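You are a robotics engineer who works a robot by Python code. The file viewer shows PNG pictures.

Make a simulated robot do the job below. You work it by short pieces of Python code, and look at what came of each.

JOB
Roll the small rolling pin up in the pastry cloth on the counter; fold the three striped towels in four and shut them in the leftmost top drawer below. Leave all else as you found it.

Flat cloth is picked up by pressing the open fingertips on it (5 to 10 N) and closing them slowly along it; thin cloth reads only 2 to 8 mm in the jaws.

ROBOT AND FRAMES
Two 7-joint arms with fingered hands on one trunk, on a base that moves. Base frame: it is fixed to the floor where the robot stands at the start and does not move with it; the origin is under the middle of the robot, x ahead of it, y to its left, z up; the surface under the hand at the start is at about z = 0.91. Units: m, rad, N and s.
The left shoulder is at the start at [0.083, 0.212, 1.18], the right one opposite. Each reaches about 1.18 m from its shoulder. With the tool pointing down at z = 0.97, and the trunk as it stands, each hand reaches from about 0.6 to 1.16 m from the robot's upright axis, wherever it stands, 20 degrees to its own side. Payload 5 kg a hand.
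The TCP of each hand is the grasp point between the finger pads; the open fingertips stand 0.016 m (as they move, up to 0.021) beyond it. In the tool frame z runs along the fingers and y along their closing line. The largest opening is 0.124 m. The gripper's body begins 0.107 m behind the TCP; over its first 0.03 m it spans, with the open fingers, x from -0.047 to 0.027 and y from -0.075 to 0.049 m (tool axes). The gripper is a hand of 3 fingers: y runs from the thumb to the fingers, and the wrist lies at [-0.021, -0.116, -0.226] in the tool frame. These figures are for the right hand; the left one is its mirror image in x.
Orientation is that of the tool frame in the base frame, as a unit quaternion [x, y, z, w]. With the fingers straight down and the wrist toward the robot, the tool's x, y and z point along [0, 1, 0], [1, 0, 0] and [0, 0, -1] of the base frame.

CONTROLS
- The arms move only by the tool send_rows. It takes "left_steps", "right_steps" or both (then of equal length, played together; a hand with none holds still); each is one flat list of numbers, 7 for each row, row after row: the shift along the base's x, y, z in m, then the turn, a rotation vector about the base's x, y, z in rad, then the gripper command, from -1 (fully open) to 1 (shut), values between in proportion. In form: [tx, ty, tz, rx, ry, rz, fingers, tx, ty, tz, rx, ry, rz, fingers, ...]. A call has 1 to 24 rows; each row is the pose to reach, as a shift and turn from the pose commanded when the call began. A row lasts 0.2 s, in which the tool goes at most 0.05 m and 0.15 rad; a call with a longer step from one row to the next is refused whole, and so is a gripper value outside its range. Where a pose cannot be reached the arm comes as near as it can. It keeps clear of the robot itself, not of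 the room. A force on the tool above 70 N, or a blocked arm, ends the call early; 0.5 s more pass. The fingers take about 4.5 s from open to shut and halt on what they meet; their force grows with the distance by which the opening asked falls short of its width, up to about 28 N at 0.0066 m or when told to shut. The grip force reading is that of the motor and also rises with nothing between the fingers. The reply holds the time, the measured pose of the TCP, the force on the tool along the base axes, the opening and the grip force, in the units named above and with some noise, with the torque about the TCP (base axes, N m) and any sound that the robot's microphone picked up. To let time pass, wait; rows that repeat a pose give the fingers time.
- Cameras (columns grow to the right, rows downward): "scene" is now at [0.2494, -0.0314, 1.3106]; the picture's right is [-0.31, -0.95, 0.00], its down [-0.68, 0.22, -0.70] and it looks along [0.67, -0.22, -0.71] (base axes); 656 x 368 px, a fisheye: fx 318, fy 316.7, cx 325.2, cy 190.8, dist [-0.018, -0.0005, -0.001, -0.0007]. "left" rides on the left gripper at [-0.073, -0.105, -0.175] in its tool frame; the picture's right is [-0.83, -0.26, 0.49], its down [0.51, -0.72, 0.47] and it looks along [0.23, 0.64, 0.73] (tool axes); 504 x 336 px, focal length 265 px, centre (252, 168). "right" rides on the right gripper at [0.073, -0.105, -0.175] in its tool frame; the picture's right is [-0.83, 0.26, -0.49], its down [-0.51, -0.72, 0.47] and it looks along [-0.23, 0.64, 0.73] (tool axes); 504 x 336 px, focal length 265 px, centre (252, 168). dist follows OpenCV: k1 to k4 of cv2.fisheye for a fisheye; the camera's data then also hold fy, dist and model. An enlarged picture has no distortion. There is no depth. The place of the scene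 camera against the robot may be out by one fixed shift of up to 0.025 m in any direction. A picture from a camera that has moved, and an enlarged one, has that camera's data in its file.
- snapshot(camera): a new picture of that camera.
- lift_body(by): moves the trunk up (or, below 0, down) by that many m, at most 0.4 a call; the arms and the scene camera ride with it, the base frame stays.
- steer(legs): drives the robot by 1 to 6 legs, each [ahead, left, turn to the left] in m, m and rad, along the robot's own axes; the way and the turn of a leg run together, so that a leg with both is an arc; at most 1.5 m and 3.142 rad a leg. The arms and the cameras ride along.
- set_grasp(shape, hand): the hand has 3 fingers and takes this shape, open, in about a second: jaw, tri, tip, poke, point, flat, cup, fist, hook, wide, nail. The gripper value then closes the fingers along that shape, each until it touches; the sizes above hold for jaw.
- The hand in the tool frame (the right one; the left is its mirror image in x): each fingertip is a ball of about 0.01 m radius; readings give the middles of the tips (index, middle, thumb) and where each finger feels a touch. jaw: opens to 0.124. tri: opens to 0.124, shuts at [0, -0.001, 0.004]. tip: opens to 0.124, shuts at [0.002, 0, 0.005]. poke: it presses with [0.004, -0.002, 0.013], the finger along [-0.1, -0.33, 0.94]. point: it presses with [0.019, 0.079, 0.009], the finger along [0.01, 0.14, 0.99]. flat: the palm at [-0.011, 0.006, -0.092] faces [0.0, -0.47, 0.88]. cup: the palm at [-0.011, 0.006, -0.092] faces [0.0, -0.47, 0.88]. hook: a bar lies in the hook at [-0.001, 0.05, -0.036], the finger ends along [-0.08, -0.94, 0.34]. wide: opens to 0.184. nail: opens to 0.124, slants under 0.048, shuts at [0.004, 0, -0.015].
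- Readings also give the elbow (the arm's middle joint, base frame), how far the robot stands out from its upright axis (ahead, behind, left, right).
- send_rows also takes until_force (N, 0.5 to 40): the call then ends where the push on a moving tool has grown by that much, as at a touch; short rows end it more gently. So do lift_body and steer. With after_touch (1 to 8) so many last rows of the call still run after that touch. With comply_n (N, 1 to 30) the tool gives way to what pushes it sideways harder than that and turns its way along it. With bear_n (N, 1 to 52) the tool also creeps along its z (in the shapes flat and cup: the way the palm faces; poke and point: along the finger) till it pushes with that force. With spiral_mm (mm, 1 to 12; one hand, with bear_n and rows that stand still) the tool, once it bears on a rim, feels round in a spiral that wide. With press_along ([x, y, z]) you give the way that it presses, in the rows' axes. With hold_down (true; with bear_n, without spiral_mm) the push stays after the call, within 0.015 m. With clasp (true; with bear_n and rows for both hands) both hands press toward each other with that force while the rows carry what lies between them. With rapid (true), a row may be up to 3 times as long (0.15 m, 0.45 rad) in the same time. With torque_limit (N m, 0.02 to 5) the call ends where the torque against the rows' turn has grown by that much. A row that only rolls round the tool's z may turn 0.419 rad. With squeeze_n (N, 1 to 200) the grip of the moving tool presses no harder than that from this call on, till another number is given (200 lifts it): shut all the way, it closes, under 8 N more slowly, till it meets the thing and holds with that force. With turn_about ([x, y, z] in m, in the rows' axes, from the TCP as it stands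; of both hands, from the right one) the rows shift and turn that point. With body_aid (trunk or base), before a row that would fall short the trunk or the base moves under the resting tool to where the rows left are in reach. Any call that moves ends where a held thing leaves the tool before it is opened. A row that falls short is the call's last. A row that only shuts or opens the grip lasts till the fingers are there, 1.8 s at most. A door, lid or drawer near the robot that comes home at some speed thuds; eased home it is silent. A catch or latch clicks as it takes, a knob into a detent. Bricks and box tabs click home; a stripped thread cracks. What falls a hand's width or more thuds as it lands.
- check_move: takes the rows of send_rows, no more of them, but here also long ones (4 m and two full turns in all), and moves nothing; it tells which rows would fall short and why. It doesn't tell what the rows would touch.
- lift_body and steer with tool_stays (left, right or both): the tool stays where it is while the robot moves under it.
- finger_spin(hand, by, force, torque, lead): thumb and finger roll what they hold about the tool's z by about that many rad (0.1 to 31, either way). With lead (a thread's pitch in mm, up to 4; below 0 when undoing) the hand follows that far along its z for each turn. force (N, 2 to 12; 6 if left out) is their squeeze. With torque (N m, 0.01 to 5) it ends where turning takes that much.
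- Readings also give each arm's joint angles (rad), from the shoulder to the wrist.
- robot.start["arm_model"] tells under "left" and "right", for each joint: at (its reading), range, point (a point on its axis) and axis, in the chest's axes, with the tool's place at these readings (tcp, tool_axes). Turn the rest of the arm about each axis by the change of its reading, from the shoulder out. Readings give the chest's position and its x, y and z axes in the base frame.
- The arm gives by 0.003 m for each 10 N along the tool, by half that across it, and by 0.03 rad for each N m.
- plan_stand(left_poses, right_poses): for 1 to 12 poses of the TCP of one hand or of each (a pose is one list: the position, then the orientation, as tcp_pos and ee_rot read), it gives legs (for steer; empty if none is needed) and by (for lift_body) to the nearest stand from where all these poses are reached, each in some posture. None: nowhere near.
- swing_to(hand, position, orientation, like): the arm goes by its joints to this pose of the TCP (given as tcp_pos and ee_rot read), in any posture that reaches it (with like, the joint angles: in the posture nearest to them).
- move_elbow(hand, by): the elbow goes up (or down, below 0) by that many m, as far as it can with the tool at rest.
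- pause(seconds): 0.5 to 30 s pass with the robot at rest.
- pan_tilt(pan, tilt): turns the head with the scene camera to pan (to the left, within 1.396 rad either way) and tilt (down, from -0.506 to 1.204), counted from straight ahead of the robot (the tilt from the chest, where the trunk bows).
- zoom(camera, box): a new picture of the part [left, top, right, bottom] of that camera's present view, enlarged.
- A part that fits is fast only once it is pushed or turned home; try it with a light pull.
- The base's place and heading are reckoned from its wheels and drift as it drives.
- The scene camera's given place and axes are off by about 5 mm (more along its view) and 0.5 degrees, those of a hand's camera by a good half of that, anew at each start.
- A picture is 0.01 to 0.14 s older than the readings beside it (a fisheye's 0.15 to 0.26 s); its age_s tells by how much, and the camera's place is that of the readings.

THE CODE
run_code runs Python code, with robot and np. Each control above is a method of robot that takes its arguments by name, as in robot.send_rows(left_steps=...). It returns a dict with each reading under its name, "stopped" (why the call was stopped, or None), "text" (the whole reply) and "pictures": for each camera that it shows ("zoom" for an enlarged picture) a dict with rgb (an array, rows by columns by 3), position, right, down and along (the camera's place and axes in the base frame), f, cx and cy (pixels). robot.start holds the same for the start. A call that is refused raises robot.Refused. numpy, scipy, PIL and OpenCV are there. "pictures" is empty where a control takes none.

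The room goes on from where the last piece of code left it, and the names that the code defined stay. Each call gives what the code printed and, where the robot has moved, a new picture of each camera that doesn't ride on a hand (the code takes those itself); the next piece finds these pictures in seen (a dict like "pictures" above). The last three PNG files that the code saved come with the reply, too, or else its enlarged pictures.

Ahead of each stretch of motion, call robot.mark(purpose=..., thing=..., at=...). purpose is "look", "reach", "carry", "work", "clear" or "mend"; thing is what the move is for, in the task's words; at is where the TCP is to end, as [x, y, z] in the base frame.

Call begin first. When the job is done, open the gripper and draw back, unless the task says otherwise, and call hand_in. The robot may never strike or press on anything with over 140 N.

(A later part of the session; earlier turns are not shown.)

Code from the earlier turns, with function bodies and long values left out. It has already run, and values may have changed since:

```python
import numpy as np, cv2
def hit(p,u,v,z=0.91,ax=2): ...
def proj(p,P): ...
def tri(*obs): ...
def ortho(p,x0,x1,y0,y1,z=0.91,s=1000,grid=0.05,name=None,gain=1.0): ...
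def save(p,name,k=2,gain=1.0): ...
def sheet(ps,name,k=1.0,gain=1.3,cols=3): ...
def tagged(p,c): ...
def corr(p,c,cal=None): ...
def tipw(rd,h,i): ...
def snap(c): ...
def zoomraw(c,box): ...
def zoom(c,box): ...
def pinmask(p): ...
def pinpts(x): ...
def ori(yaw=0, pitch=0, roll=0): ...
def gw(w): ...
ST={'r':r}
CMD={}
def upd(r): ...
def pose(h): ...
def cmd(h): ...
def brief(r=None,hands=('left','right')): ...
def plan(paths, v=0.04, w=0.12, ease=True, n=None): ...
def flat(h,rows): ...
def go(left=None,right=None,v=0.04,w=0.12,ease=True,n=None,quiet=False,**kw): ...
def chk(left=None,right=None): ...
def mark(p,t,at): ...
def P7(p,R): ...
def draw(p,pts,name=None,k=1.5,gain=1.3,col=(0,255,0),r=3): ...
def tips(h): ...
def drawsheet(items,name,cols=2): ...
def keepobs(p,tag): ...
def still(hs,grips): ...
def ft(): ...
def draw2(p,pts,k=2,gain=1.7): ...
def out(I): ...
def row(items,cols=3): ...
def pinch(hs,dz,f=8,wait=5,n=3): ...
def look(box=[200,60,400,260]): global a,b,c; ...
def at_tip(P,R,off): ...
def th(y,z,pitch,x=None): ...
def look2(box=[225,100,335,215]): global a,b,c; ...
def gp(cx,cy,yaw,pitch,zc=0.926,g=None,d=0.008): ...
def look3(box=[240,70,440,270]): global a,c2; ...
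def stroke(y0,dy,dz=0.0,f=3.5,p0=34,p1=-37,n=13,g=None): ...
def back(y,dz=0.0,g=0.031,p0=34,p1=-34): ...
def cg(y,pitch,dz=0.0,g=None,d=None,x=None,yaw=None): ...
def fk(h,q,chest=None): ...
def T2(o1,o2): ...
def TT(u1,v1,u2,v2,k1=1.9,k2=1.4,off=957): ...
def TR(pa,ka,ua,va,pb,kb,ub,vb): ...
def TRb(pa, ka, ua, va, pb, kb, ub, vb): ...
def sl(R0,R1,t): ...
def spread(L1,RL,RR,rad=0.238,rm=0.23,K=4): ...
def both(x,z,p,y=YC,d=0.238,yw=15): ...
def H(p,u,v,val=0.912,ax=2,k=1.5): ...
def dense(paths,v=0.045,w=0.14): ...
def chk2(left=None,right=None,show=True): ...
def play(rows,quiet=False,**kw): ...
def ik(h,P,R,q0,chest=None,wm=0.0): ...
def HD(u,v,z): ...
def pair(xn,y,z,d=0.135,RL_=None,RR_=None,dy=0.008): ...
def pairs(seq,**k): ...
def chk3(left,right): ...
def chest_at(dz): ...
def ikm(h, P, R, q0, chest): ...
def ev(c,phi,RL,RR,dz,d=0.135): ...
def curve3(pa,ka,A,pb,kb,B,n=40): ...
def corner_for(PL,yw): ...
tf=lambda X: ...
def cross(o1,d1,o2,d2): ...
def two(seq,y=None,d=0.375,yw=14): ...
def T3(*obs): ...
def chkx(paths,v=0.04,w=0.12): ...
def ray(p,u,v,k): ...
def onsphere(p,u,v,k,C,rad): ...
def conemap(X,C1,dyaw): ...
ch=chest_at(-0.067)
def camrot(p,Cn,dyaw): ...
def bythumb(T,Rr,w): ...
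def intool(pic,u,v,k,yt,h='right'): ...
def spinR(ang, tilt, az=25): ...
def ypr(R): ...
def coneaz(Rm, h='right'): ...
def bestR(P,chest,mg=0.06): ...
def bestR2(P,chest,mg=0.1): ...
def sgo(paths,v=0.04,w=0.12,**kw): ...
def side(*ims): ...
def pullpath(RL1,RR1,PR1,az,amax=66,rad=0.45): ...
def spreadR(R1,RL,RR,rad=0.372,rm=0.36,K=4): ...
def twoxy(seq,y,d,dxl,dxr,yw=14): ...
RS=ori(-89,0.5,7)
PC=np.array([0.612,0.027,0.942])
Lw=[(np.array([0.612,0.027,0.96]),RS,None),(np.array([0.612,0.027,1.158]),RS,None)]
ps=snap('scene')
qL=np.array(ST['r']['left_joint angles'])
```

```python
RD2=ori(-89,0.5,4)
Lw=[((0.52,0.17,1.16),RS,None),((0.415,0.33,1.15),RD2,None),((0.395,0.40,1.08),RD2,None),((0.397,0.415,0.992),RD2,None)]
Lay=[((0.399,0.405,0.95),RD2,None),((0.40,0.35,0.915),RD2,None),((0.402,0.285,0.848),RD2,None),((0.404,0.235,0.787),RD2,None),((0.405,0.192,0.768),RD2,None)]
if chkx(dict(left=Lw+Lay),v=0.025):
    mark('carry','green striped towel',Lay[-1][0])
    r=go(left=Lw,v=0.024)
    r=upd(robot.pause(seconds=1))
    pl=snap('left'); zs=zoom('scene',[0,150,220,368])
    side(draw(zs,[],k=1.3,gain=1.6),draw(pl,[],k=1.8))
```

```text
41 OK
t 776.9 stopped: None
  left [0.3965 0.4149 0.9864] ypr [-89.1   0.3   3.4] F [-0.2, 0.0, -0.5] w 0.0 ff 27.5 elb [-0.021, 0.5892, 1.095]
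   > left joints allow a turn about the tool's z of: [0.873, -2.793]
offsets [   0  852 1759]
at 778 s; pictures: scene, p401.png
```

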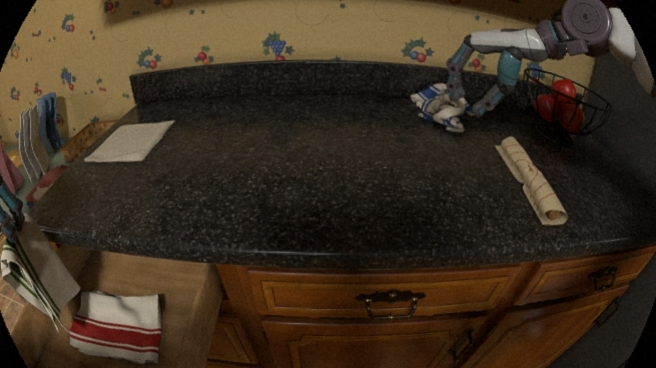

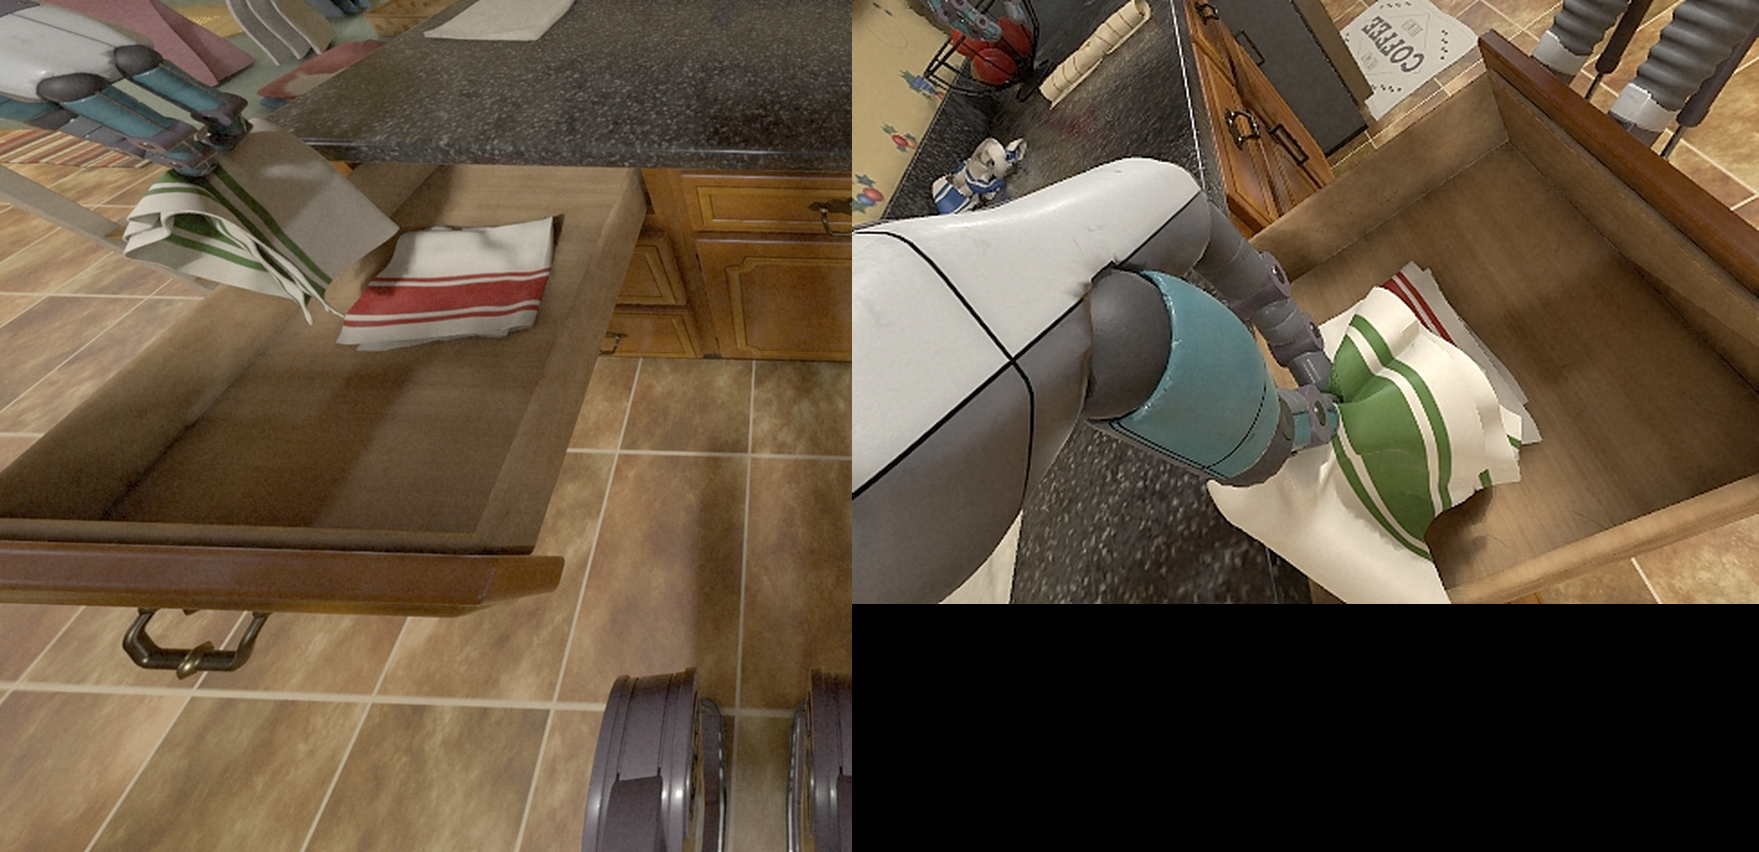

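```python
CMD.clear()
Lay=[((0.399,0.408,0.95),RD2,None),((0.40,0.355,0.915),RD2,None),((0.402,0.29,0.848),RD2,None),((0.404,0.24,0.79),RD2,None)]
if chkx(dict(left=Lay),v=0.018):
    r=go(left=Lay,v=0.018)
    pl=snap('left'); zs=zoom('scene',[30,220,220,368])
    side(draw(zs,[],k=1.3,gain=1.6),draw(pl,[],k=1.8))
```

```text
18 OK
t 782.2 stopped: None
  left [0.4042 0.2399 0.7903] ypr [-88.9   0.5   4.2] F [-0.2, 0.1, -0.6] w 0.0 ff 27.7 elb [0.0379, 0.5878, 1.1001]
   > left joints allow a turn about the tool's z of: [2.618, -1.222]
offsets [   0  852 1759]
at 782 s; pictures: scene, p402.png
```

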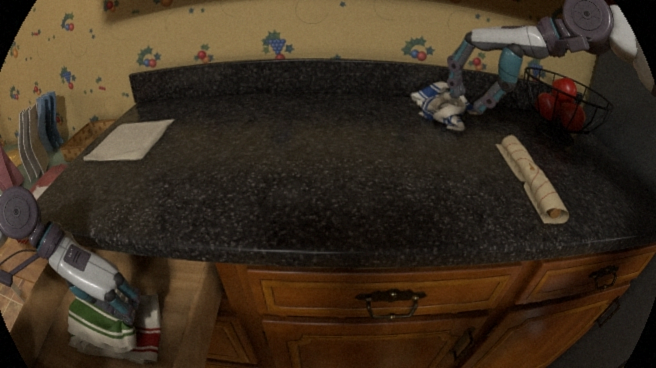

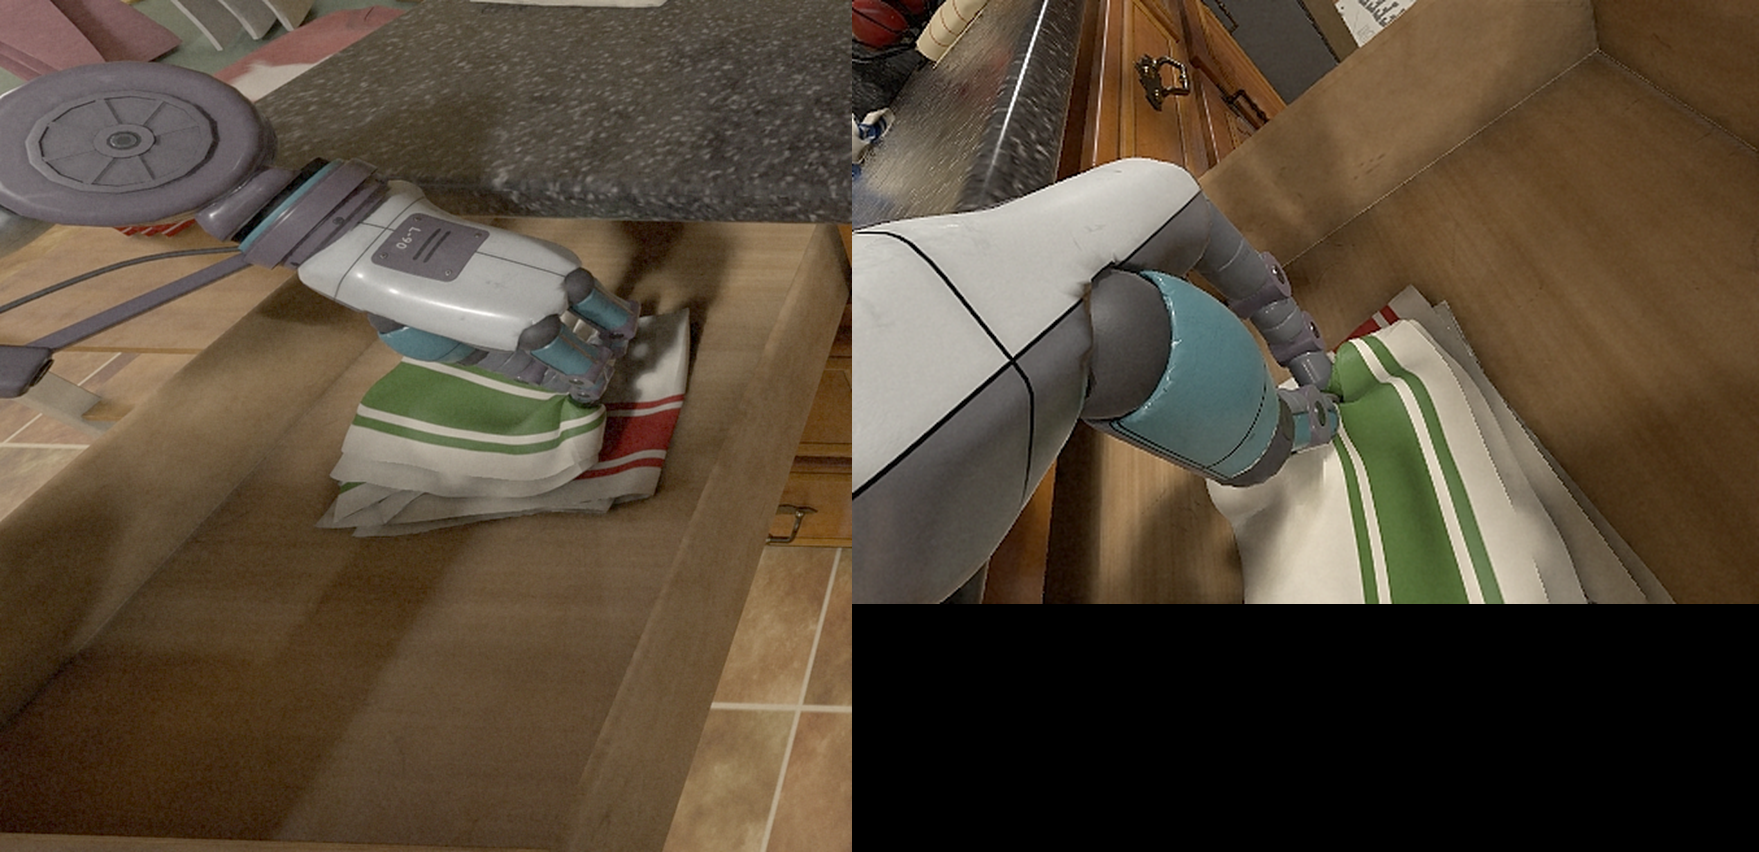

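```python
r=go(left=[((0.405,0.22,0.772),RD2,None),((0.405,0.202,0.762),RD2,None)],v=0.01)
pl=snap('left'); zs=zoom('scene',[30,220,220,368])
side(draw(zs,[],k=1.3,gain=1.6),draw(pl,[],k=1.8))
```

```text
t 783.7 stopped: None
  left [0.405  0.2027 0.7618] ypr [-88.9   0.5   4.1] F [0.0, 1.0, 0.9] w 0.0 ff 27.7 elb [0.0728, 0.5848, 1.107]
   > left joints allow a turn about the tool's z of: [2.967, -1.047]
offsets [   0  852 1759]
at 784 s; pictures: scene, p403.png
```

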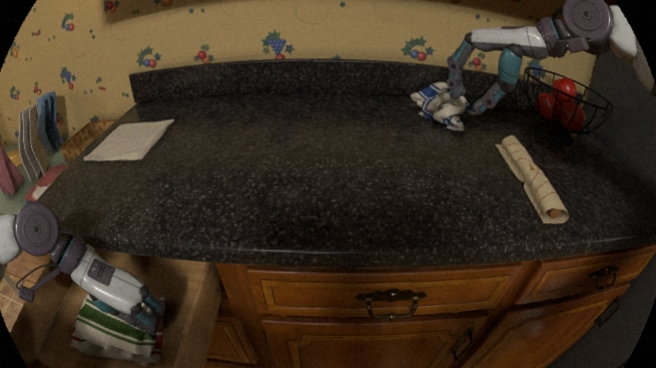

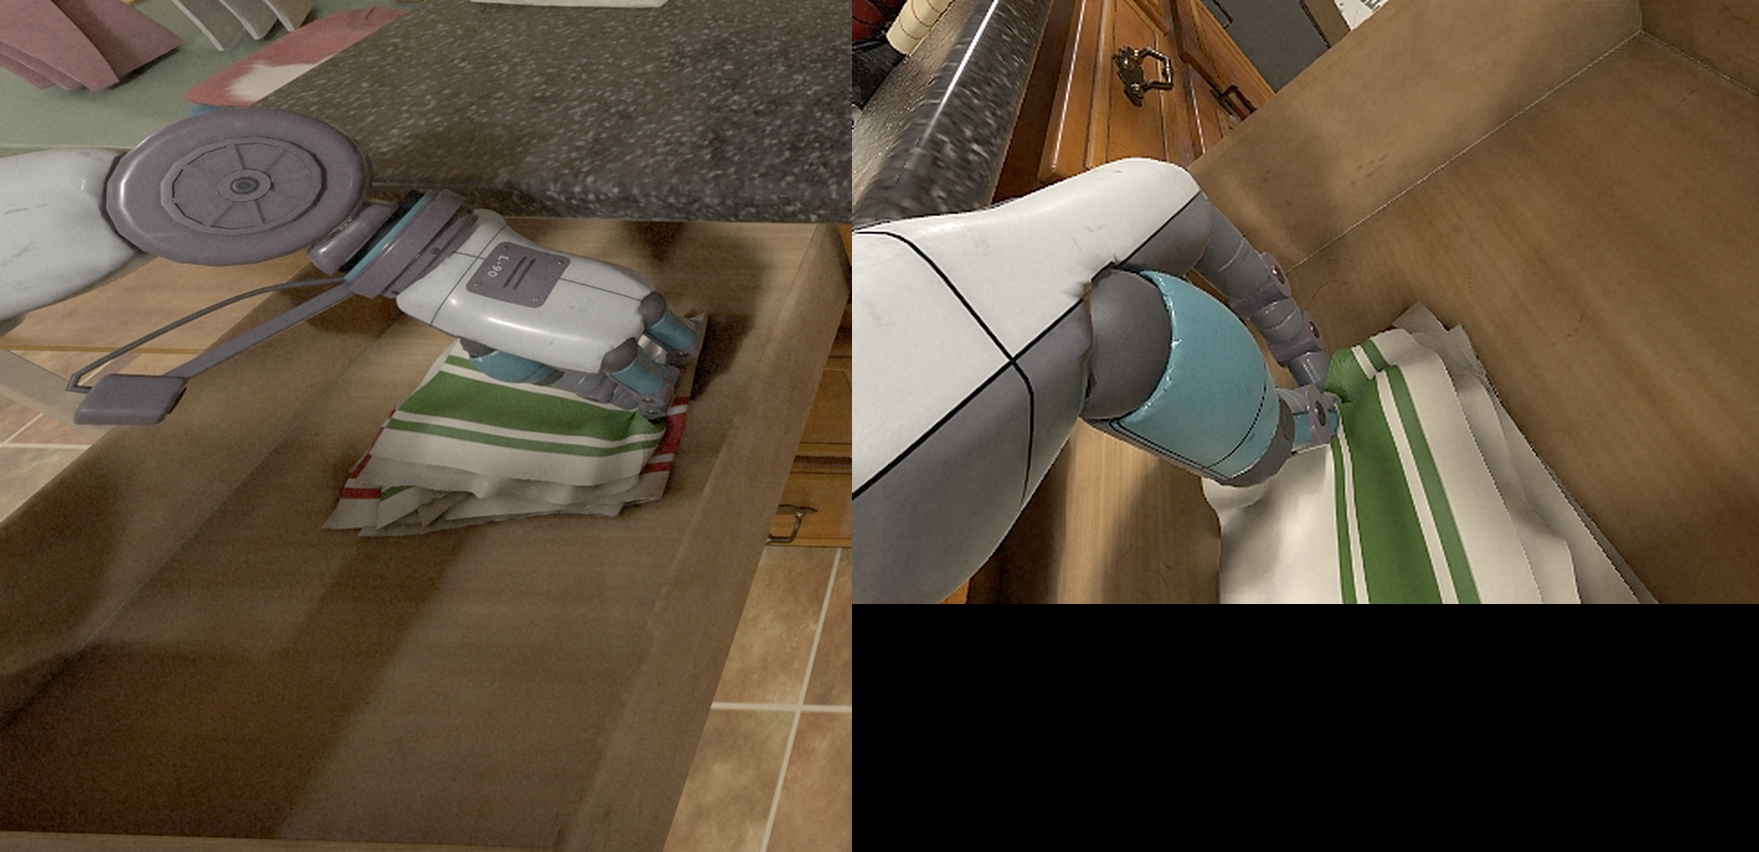

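```python
p,R=cmd('left'); g=gw(0.022)
mark('clear','green striped towel',(0.40,0.22,0.96))
r=play({'left':[(p+[0,0,0.004],R,1.0),(p+[0,0,0.005],R,g),(p+[0,0,0.005],R,g),(p+[0,0,0.006],R,g)]})
r=go(left=[(p+[0,0,0.05],R,None),((0.39,0.22,0.95),R,None)],v=0.03)
pl=snap('left'); zs=zoom('scene',[30,220,220,368])
side(draw(zs,[],k=1.3,gain=1.6),draw(pl,[],k=1.8)); out(ortho(zs,0.15,0.56,0.05,0.52,z=0.75,s=1800,gain=1.6))
```

```text
t 785.1 stopped: None
  left [0.405  0.2018 0.7681] ypr [-88.9   0.6   4.2] F [-0.2, 0.3, -0.4] w 0.0226 ff 0.0 elb [0.0708, 0.5849, 1.1072]
   > left joints allow a turn about the tool's z of: [2.967, -1.047]
t 787.1 stopped: None
  left [0.3904 0.2206 0.9504] ypr [-89.    0.6   4.4] F [-0.2, -0.1, -0.6] w 0.0228 ff 0.0 elb [0.032, 0.589, 1.111]
   > left joints allow a turn about the tool's z of: [2.618, -0.873]
offsets [   0  852 1759]
at 787 s; pictures: scene, p404.png, p405.png
```

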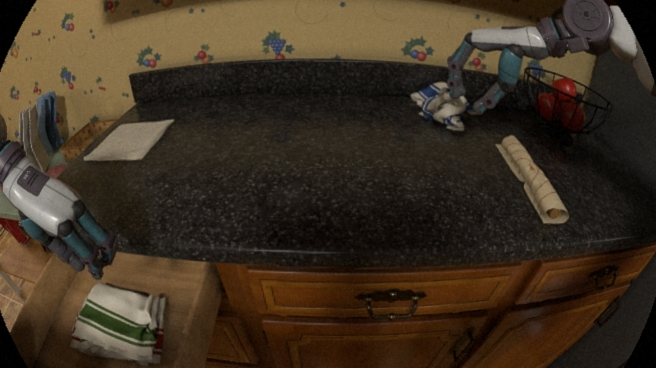

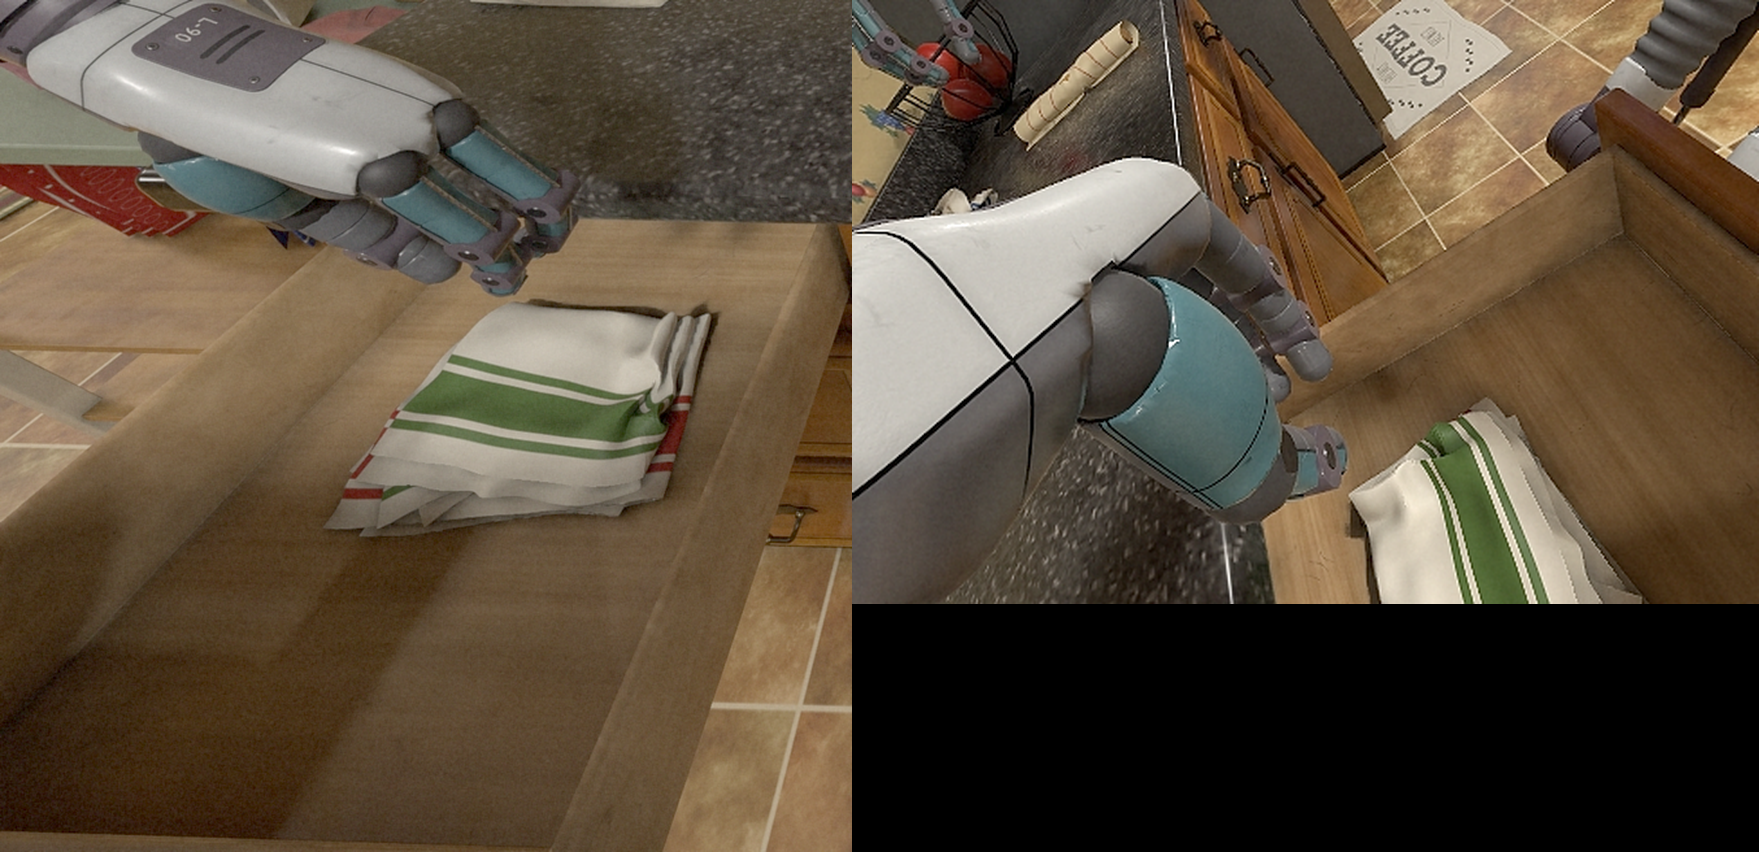

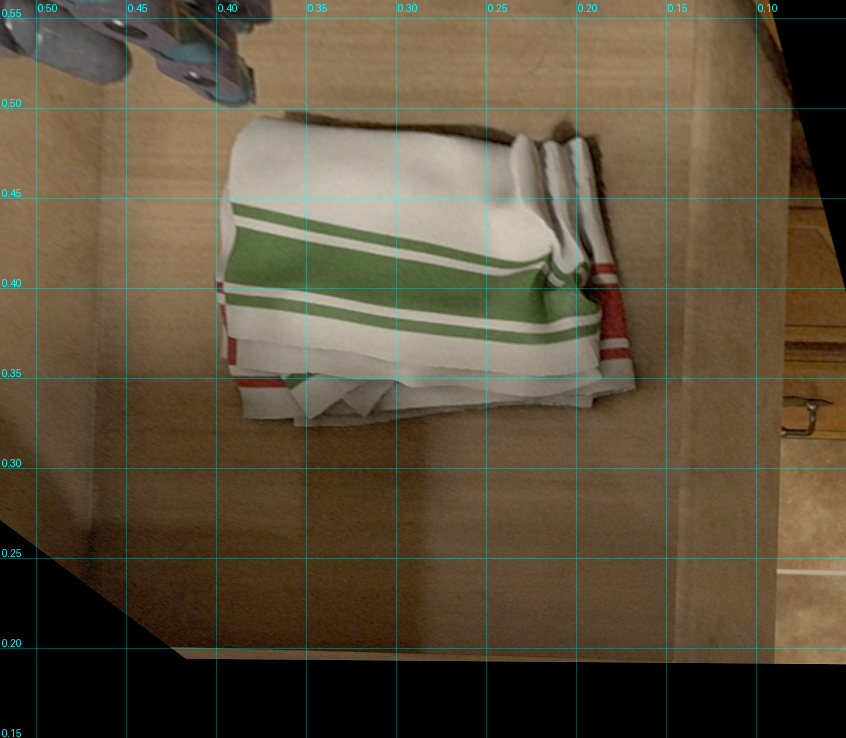

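```python
zs=zoom('scene',[55,300,135,368]); zl=zoom('left',[330,240,460,336])
a=draw(zs,[],k=1.4,gain=1.8); b=draw(zl,[],k=2,gain=1.6); side(a,b)
```

```text
offsets [   0  918 1926]
at 787 s; pictures: p406.png
```

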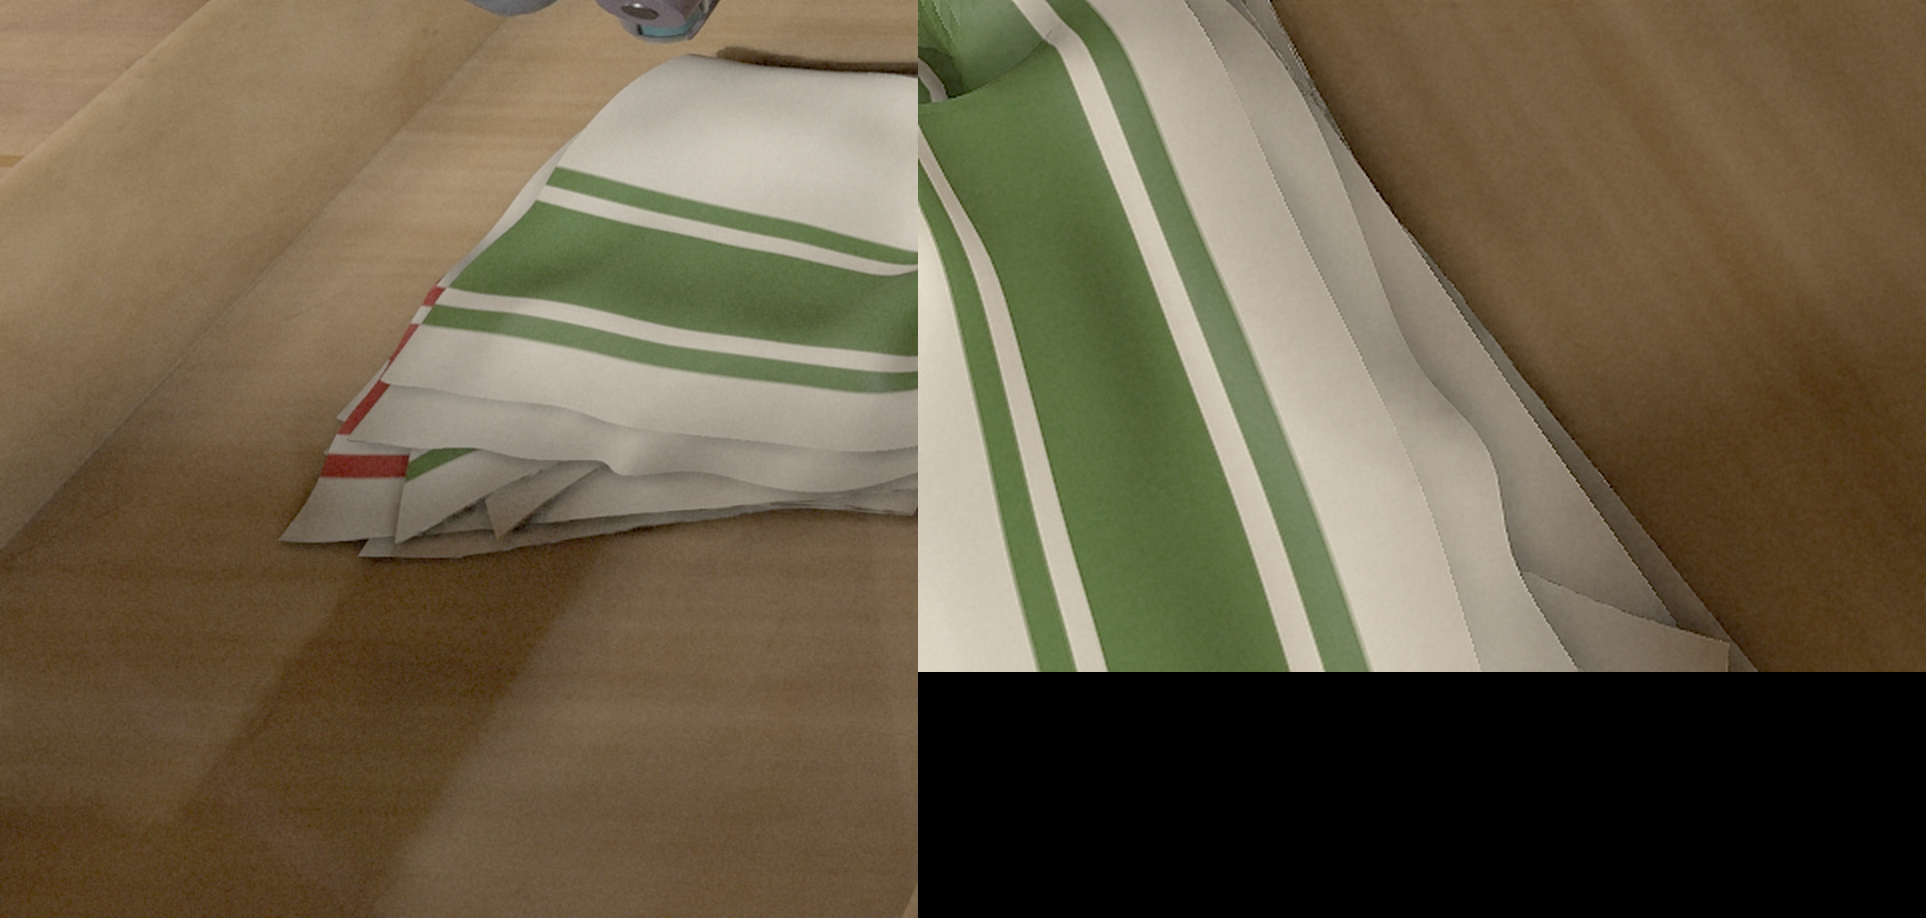

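```python
zs=zoom('scene',[120,285,180,365]); zl=zoom('left',[270,205,370,305])
side(draw(zs,[(0.405,0.2027,0.757)],k=1.4,gain=1.8),draw(zl,[(0.405,0.2027,0.757)],k=2,gain=1.5))
```

```text
offsets [   0  918 1926]
at 787 s; pictures: p407.png
```

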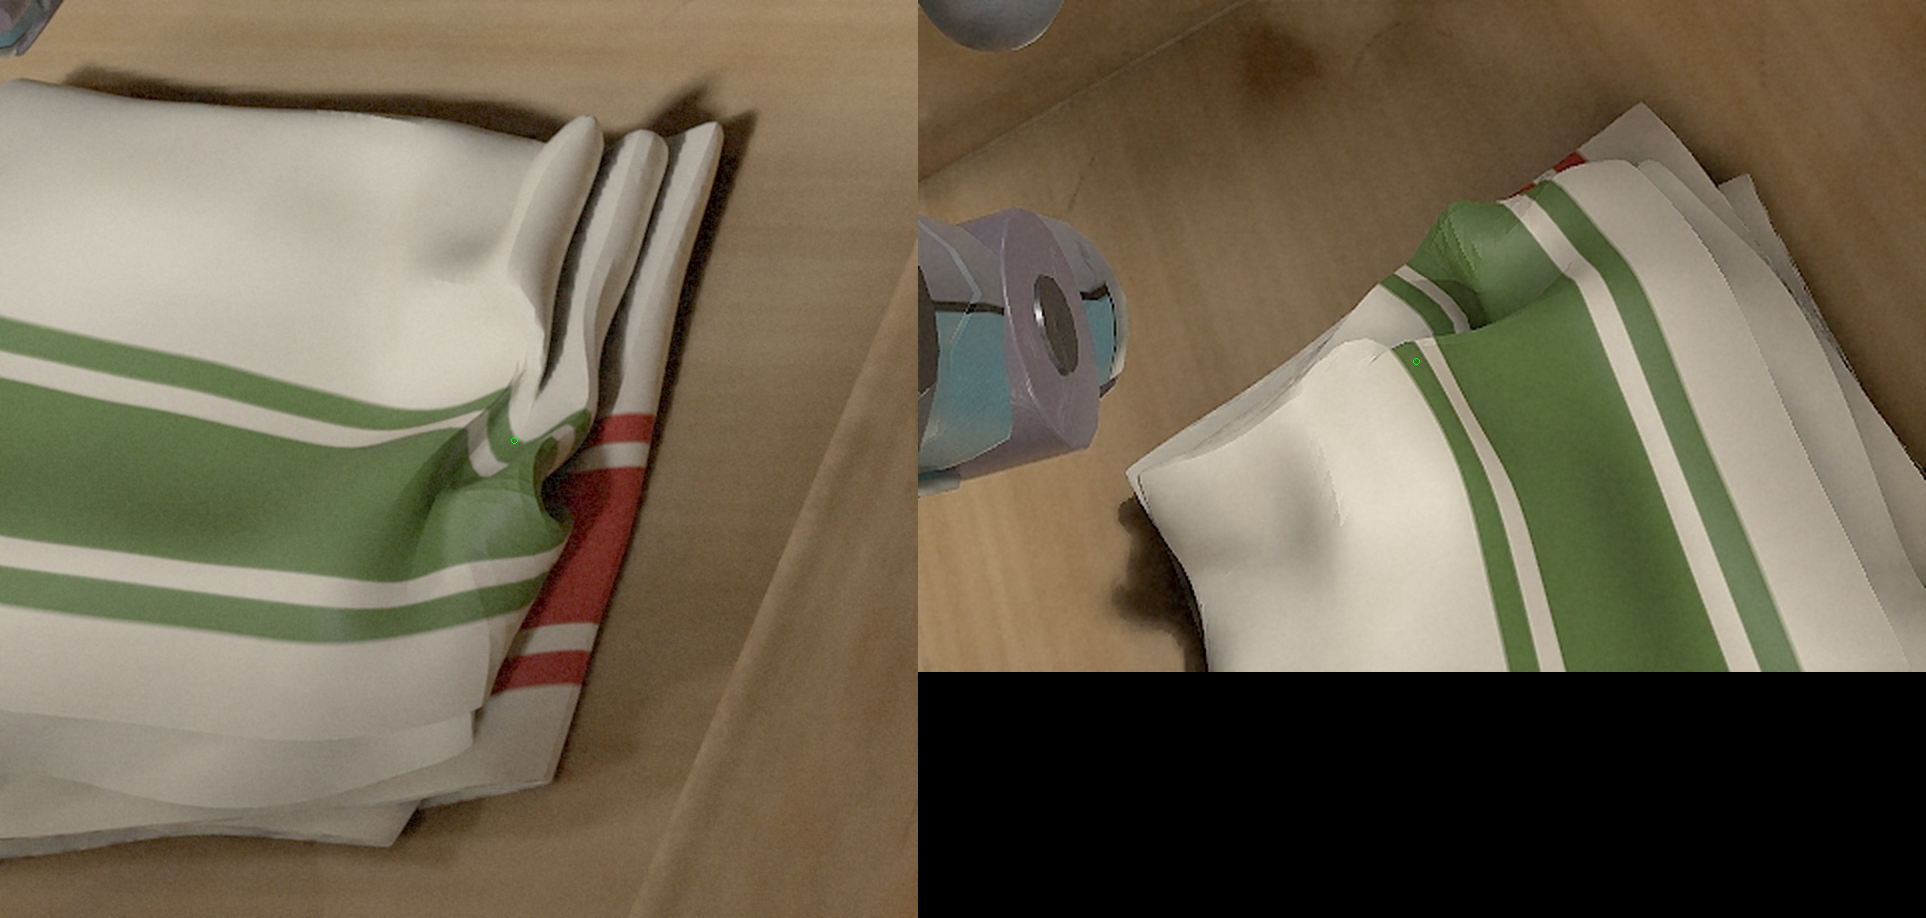

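```python
o2=918
print('ridge1 far tip',TR(zs,1.4,590,117,zl,2,1127-o2,470))
print('thin stripe on ridge1',TR(zs,1.4,510,388,zl,2,1393-o2,346))
print('thin stripe on ridge2',TR(zs,1.4,585,411,zl,2,1381-o2,284))
print('near thin stripe spine',TR(zs,1.4,545,582,zl,2,1535-o2,187))
print('red near corner',TR(zs,1.4,553,779,zl,2,1642-o2,102),'red stripe',TR(zs,1.4,586,684,zl,2,1576-o2,152))
print('green near corner',TR(zs,1.4,483,707,zl,2,1618-o2,160))
```

```text
ridge1 far tip (array([0.463 , 0.2055, 0.7838]), array([0.0011, 0.0011]))
thin stripe on ridge1 (array([0.4075, 0.2014, 0.7693]), array([0.0026, 0.0026]))
thin stripe on ridge2 (array([0.406 , 0.187 , 0.7631]), array([0.0022, 0.0022]))
near thin stripe spine (array([0.3716, 0.1813, 0.7588]), array([0.0045, 0.0045]))
red near corner (array([0.344 , 0.1704, 0.7438]), array([0.0024, 0.0024])) red stripe (array([0.3612, 0.1728, 0.7424]), array([0.0023, 0.0023]))
green near corner (array([0.3526, 0.1836, 0.7558]), array([0.0023, 0.0023]))
at 787 s; pictures: none, as the robot has not moved
```

```python
PG2=np.array([0.404,0.196,0.7645])
Lw=[((0.402,0.197,0.81),RD2,gw(0.034)),(PG2,RD2,None)]
if chkx(dict(left=Lw),v=0.025):
    mark('mend','green striped towel',PG2)
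    r=go(left=Lw,v=0.025)
    p,R=cmd('left'); r=play({'left':[(p,R,1.0)]*3})
    r=go(left=[((0.403,0.215,0.80),RD2,None),((0.402,0.26,0.85),RD2,None)],v=0.014)
    pl=snap('left'); zs=zoom('scene',[30,220,220,368])
    side(draw(zs,[],k=1.3,gain=1.6),draw(pl,[],k=1.8))
```

```text
9 OK
t 789.4 stopped: None
  left [0.4043 0.1965 0.7639] ypr [-88.9   0.6   4.2] F [-0.2, 0.1, -0.2] w 0.0323 ff 0.0 elb [0.076, 0.5839, 1.1081]
   > left joints allow a turn about the tool's z of: [2.967, -1.047]
t 791.7 stopped: None
  left [0.4041 0.1963 0.7646] ypr [-88.9   0.6   4.2] F [-0.2, -0.3, 0.4] w 0.0 ff 28.2 elb [0.0752, 0.5839, 1.1081]
   > left joints allow a turn about the tool's z of: [2.967, -1.047]
t 793.9 stopped: None
  left [0.4017 0.26   0.8501] ypr [-89.    0.7   4.2] F [-0.1, 0.1, -0.7] w 0.0 ff 28.4 elb [0.0148, 0.59, 1.0941]
   > left joints allow a turn about the tool's z of: [2.618, -1.047]
offsets [   0  852 1759]
at 794 s; pictures: scene, p408.png
```

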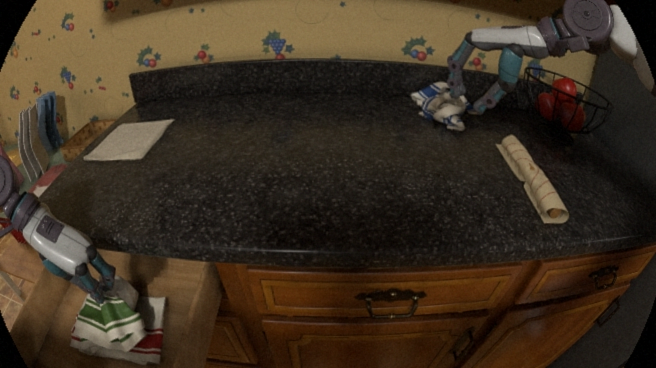

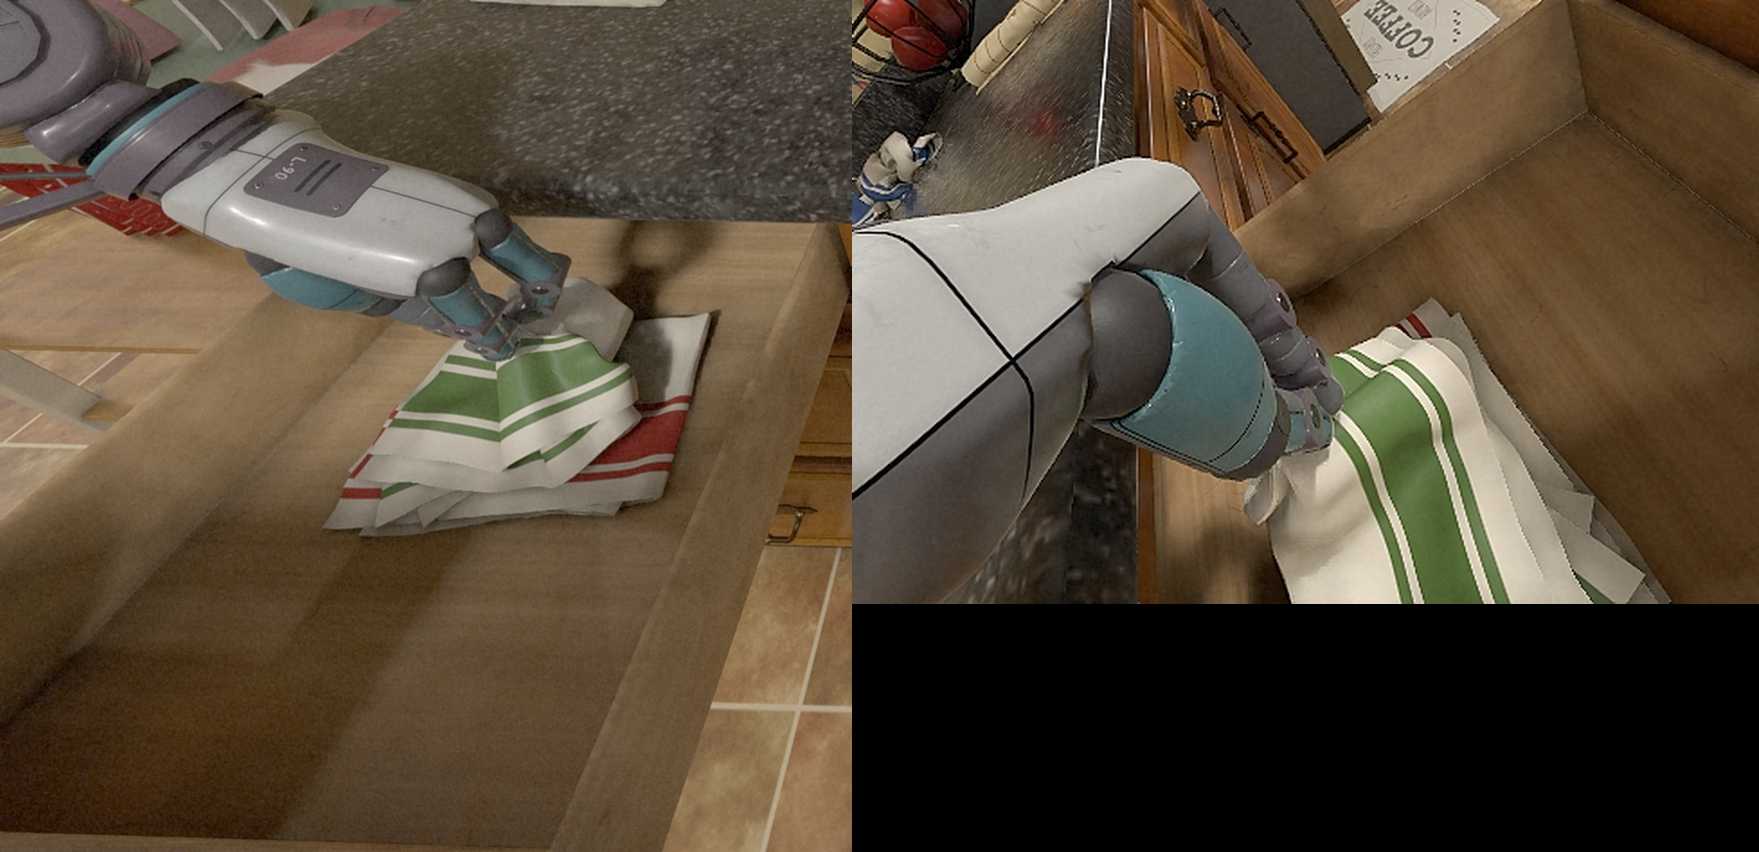

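```python
Lw=[((0.398,0.30,0.92),RD2,None),((0.39,0.33,1.0),RD2,None),((0.385,0.335,1.03),RD2,None)]
if chkx(dict(left=Lw),v=0.016):
    r=go(left=Lw,v=0.016)
    pl=snap('left'); zs=zoom('scene',[0,170,170,340])
    side(draw(zs,[],k=1.4,gain=1.6),draw(pl,[],k=1.8))
```

```text
15 OK
t 800.6 stopped: None
  left [0.3849 0.3351 1.0302] ypr [-89.    0.6   4.2] F [0.0, 0.1, -0.8] w 0.0 ff 27.7 elb [-0.0019, 0.5899, 1.0939]
   > left joints allow a turn about the tool's z of: [2.094, -1.92]
offsets [   0  918 1825]
at 801 s; pictures: scene, p409.png
```

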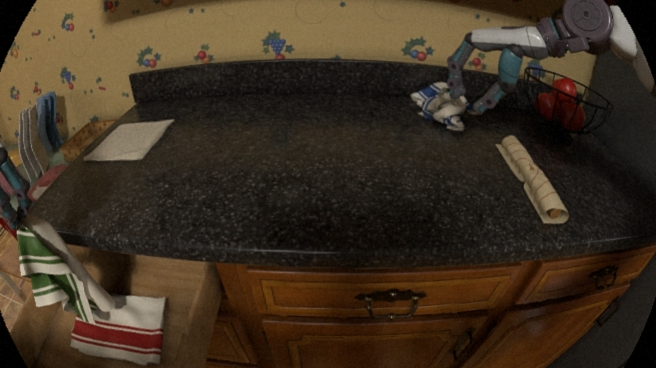

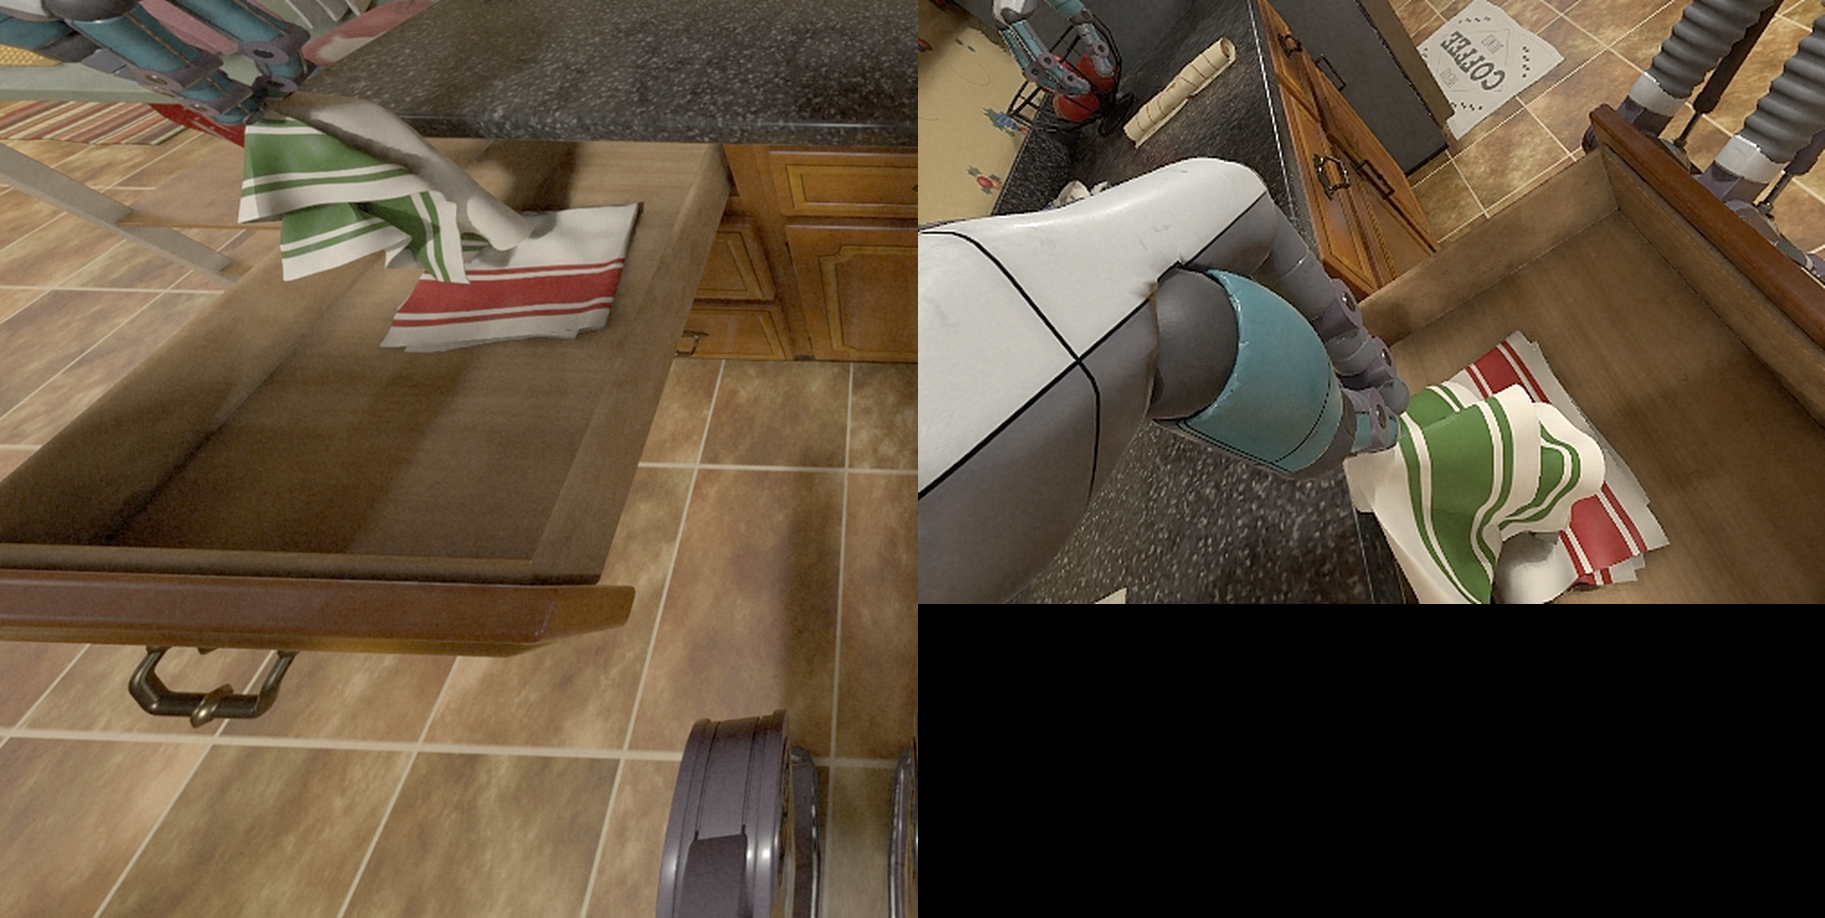

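```python
RH2=ori(-85,15,10); pR,RR0=cmd('right'); RR1=ori(20,0,70)
Lw=[((0.38,0.32,1.16),RD2,None),((0.42,0.24,1.30),sl(RD2,RH2,0.4),None),((0.52,0.08,1.37),sl(RD2,RH2,0.8),None),((0.58,-0.03,1.385),RH2,None)]
Rw=[(pR+(np.array([0.60,-0.27,1.12])-pR)*t,sl(RR0,RR1,t),gw(0.036)) for t in (0.2,0.45,0.75,1)]
if chkx(dict(left=Lw,right=Rw),v=0.03):
    mark('mend','green striped towel',Lw[-1][0])
    r=go(left=Lw,right=Rw,v=0.03)
    r=upd(robot.pause(seconds=2))
    pl=snap('left'); pr=snap('right'); zs=zoom('scene',[180,0,400,180])
    out(draw(zs,[],k=1.5)); side(draw(pl,[]),draw(pr,[]))
```

```text
24 OK
t 809.3 stopped: None
  left [ 0.5801 -0.0295  1.3854] ypr [-85.1  15.2  10. ] F [-0.2, 0.1, -0.6] w 0.0 ff 28.0 elb [0.2808, 0.415, 1.351]
  right [ 0.6001 -0.2696  1.1207] ypr [20.  -0.2 69.6] F [-0.4, 0.5, -0.1] w 0.0336 ff 0.1 elb [0.192, -0.751, 1.16]
   > left joints allow a turn about the tool's z of: [0.698, -2.094]
   > right joints allow a turn about the tool's z of: [2.618, -0.349]
offsets [   0  756 1512]
at 812 s; pictures: scene, p410.png, p411.png
```

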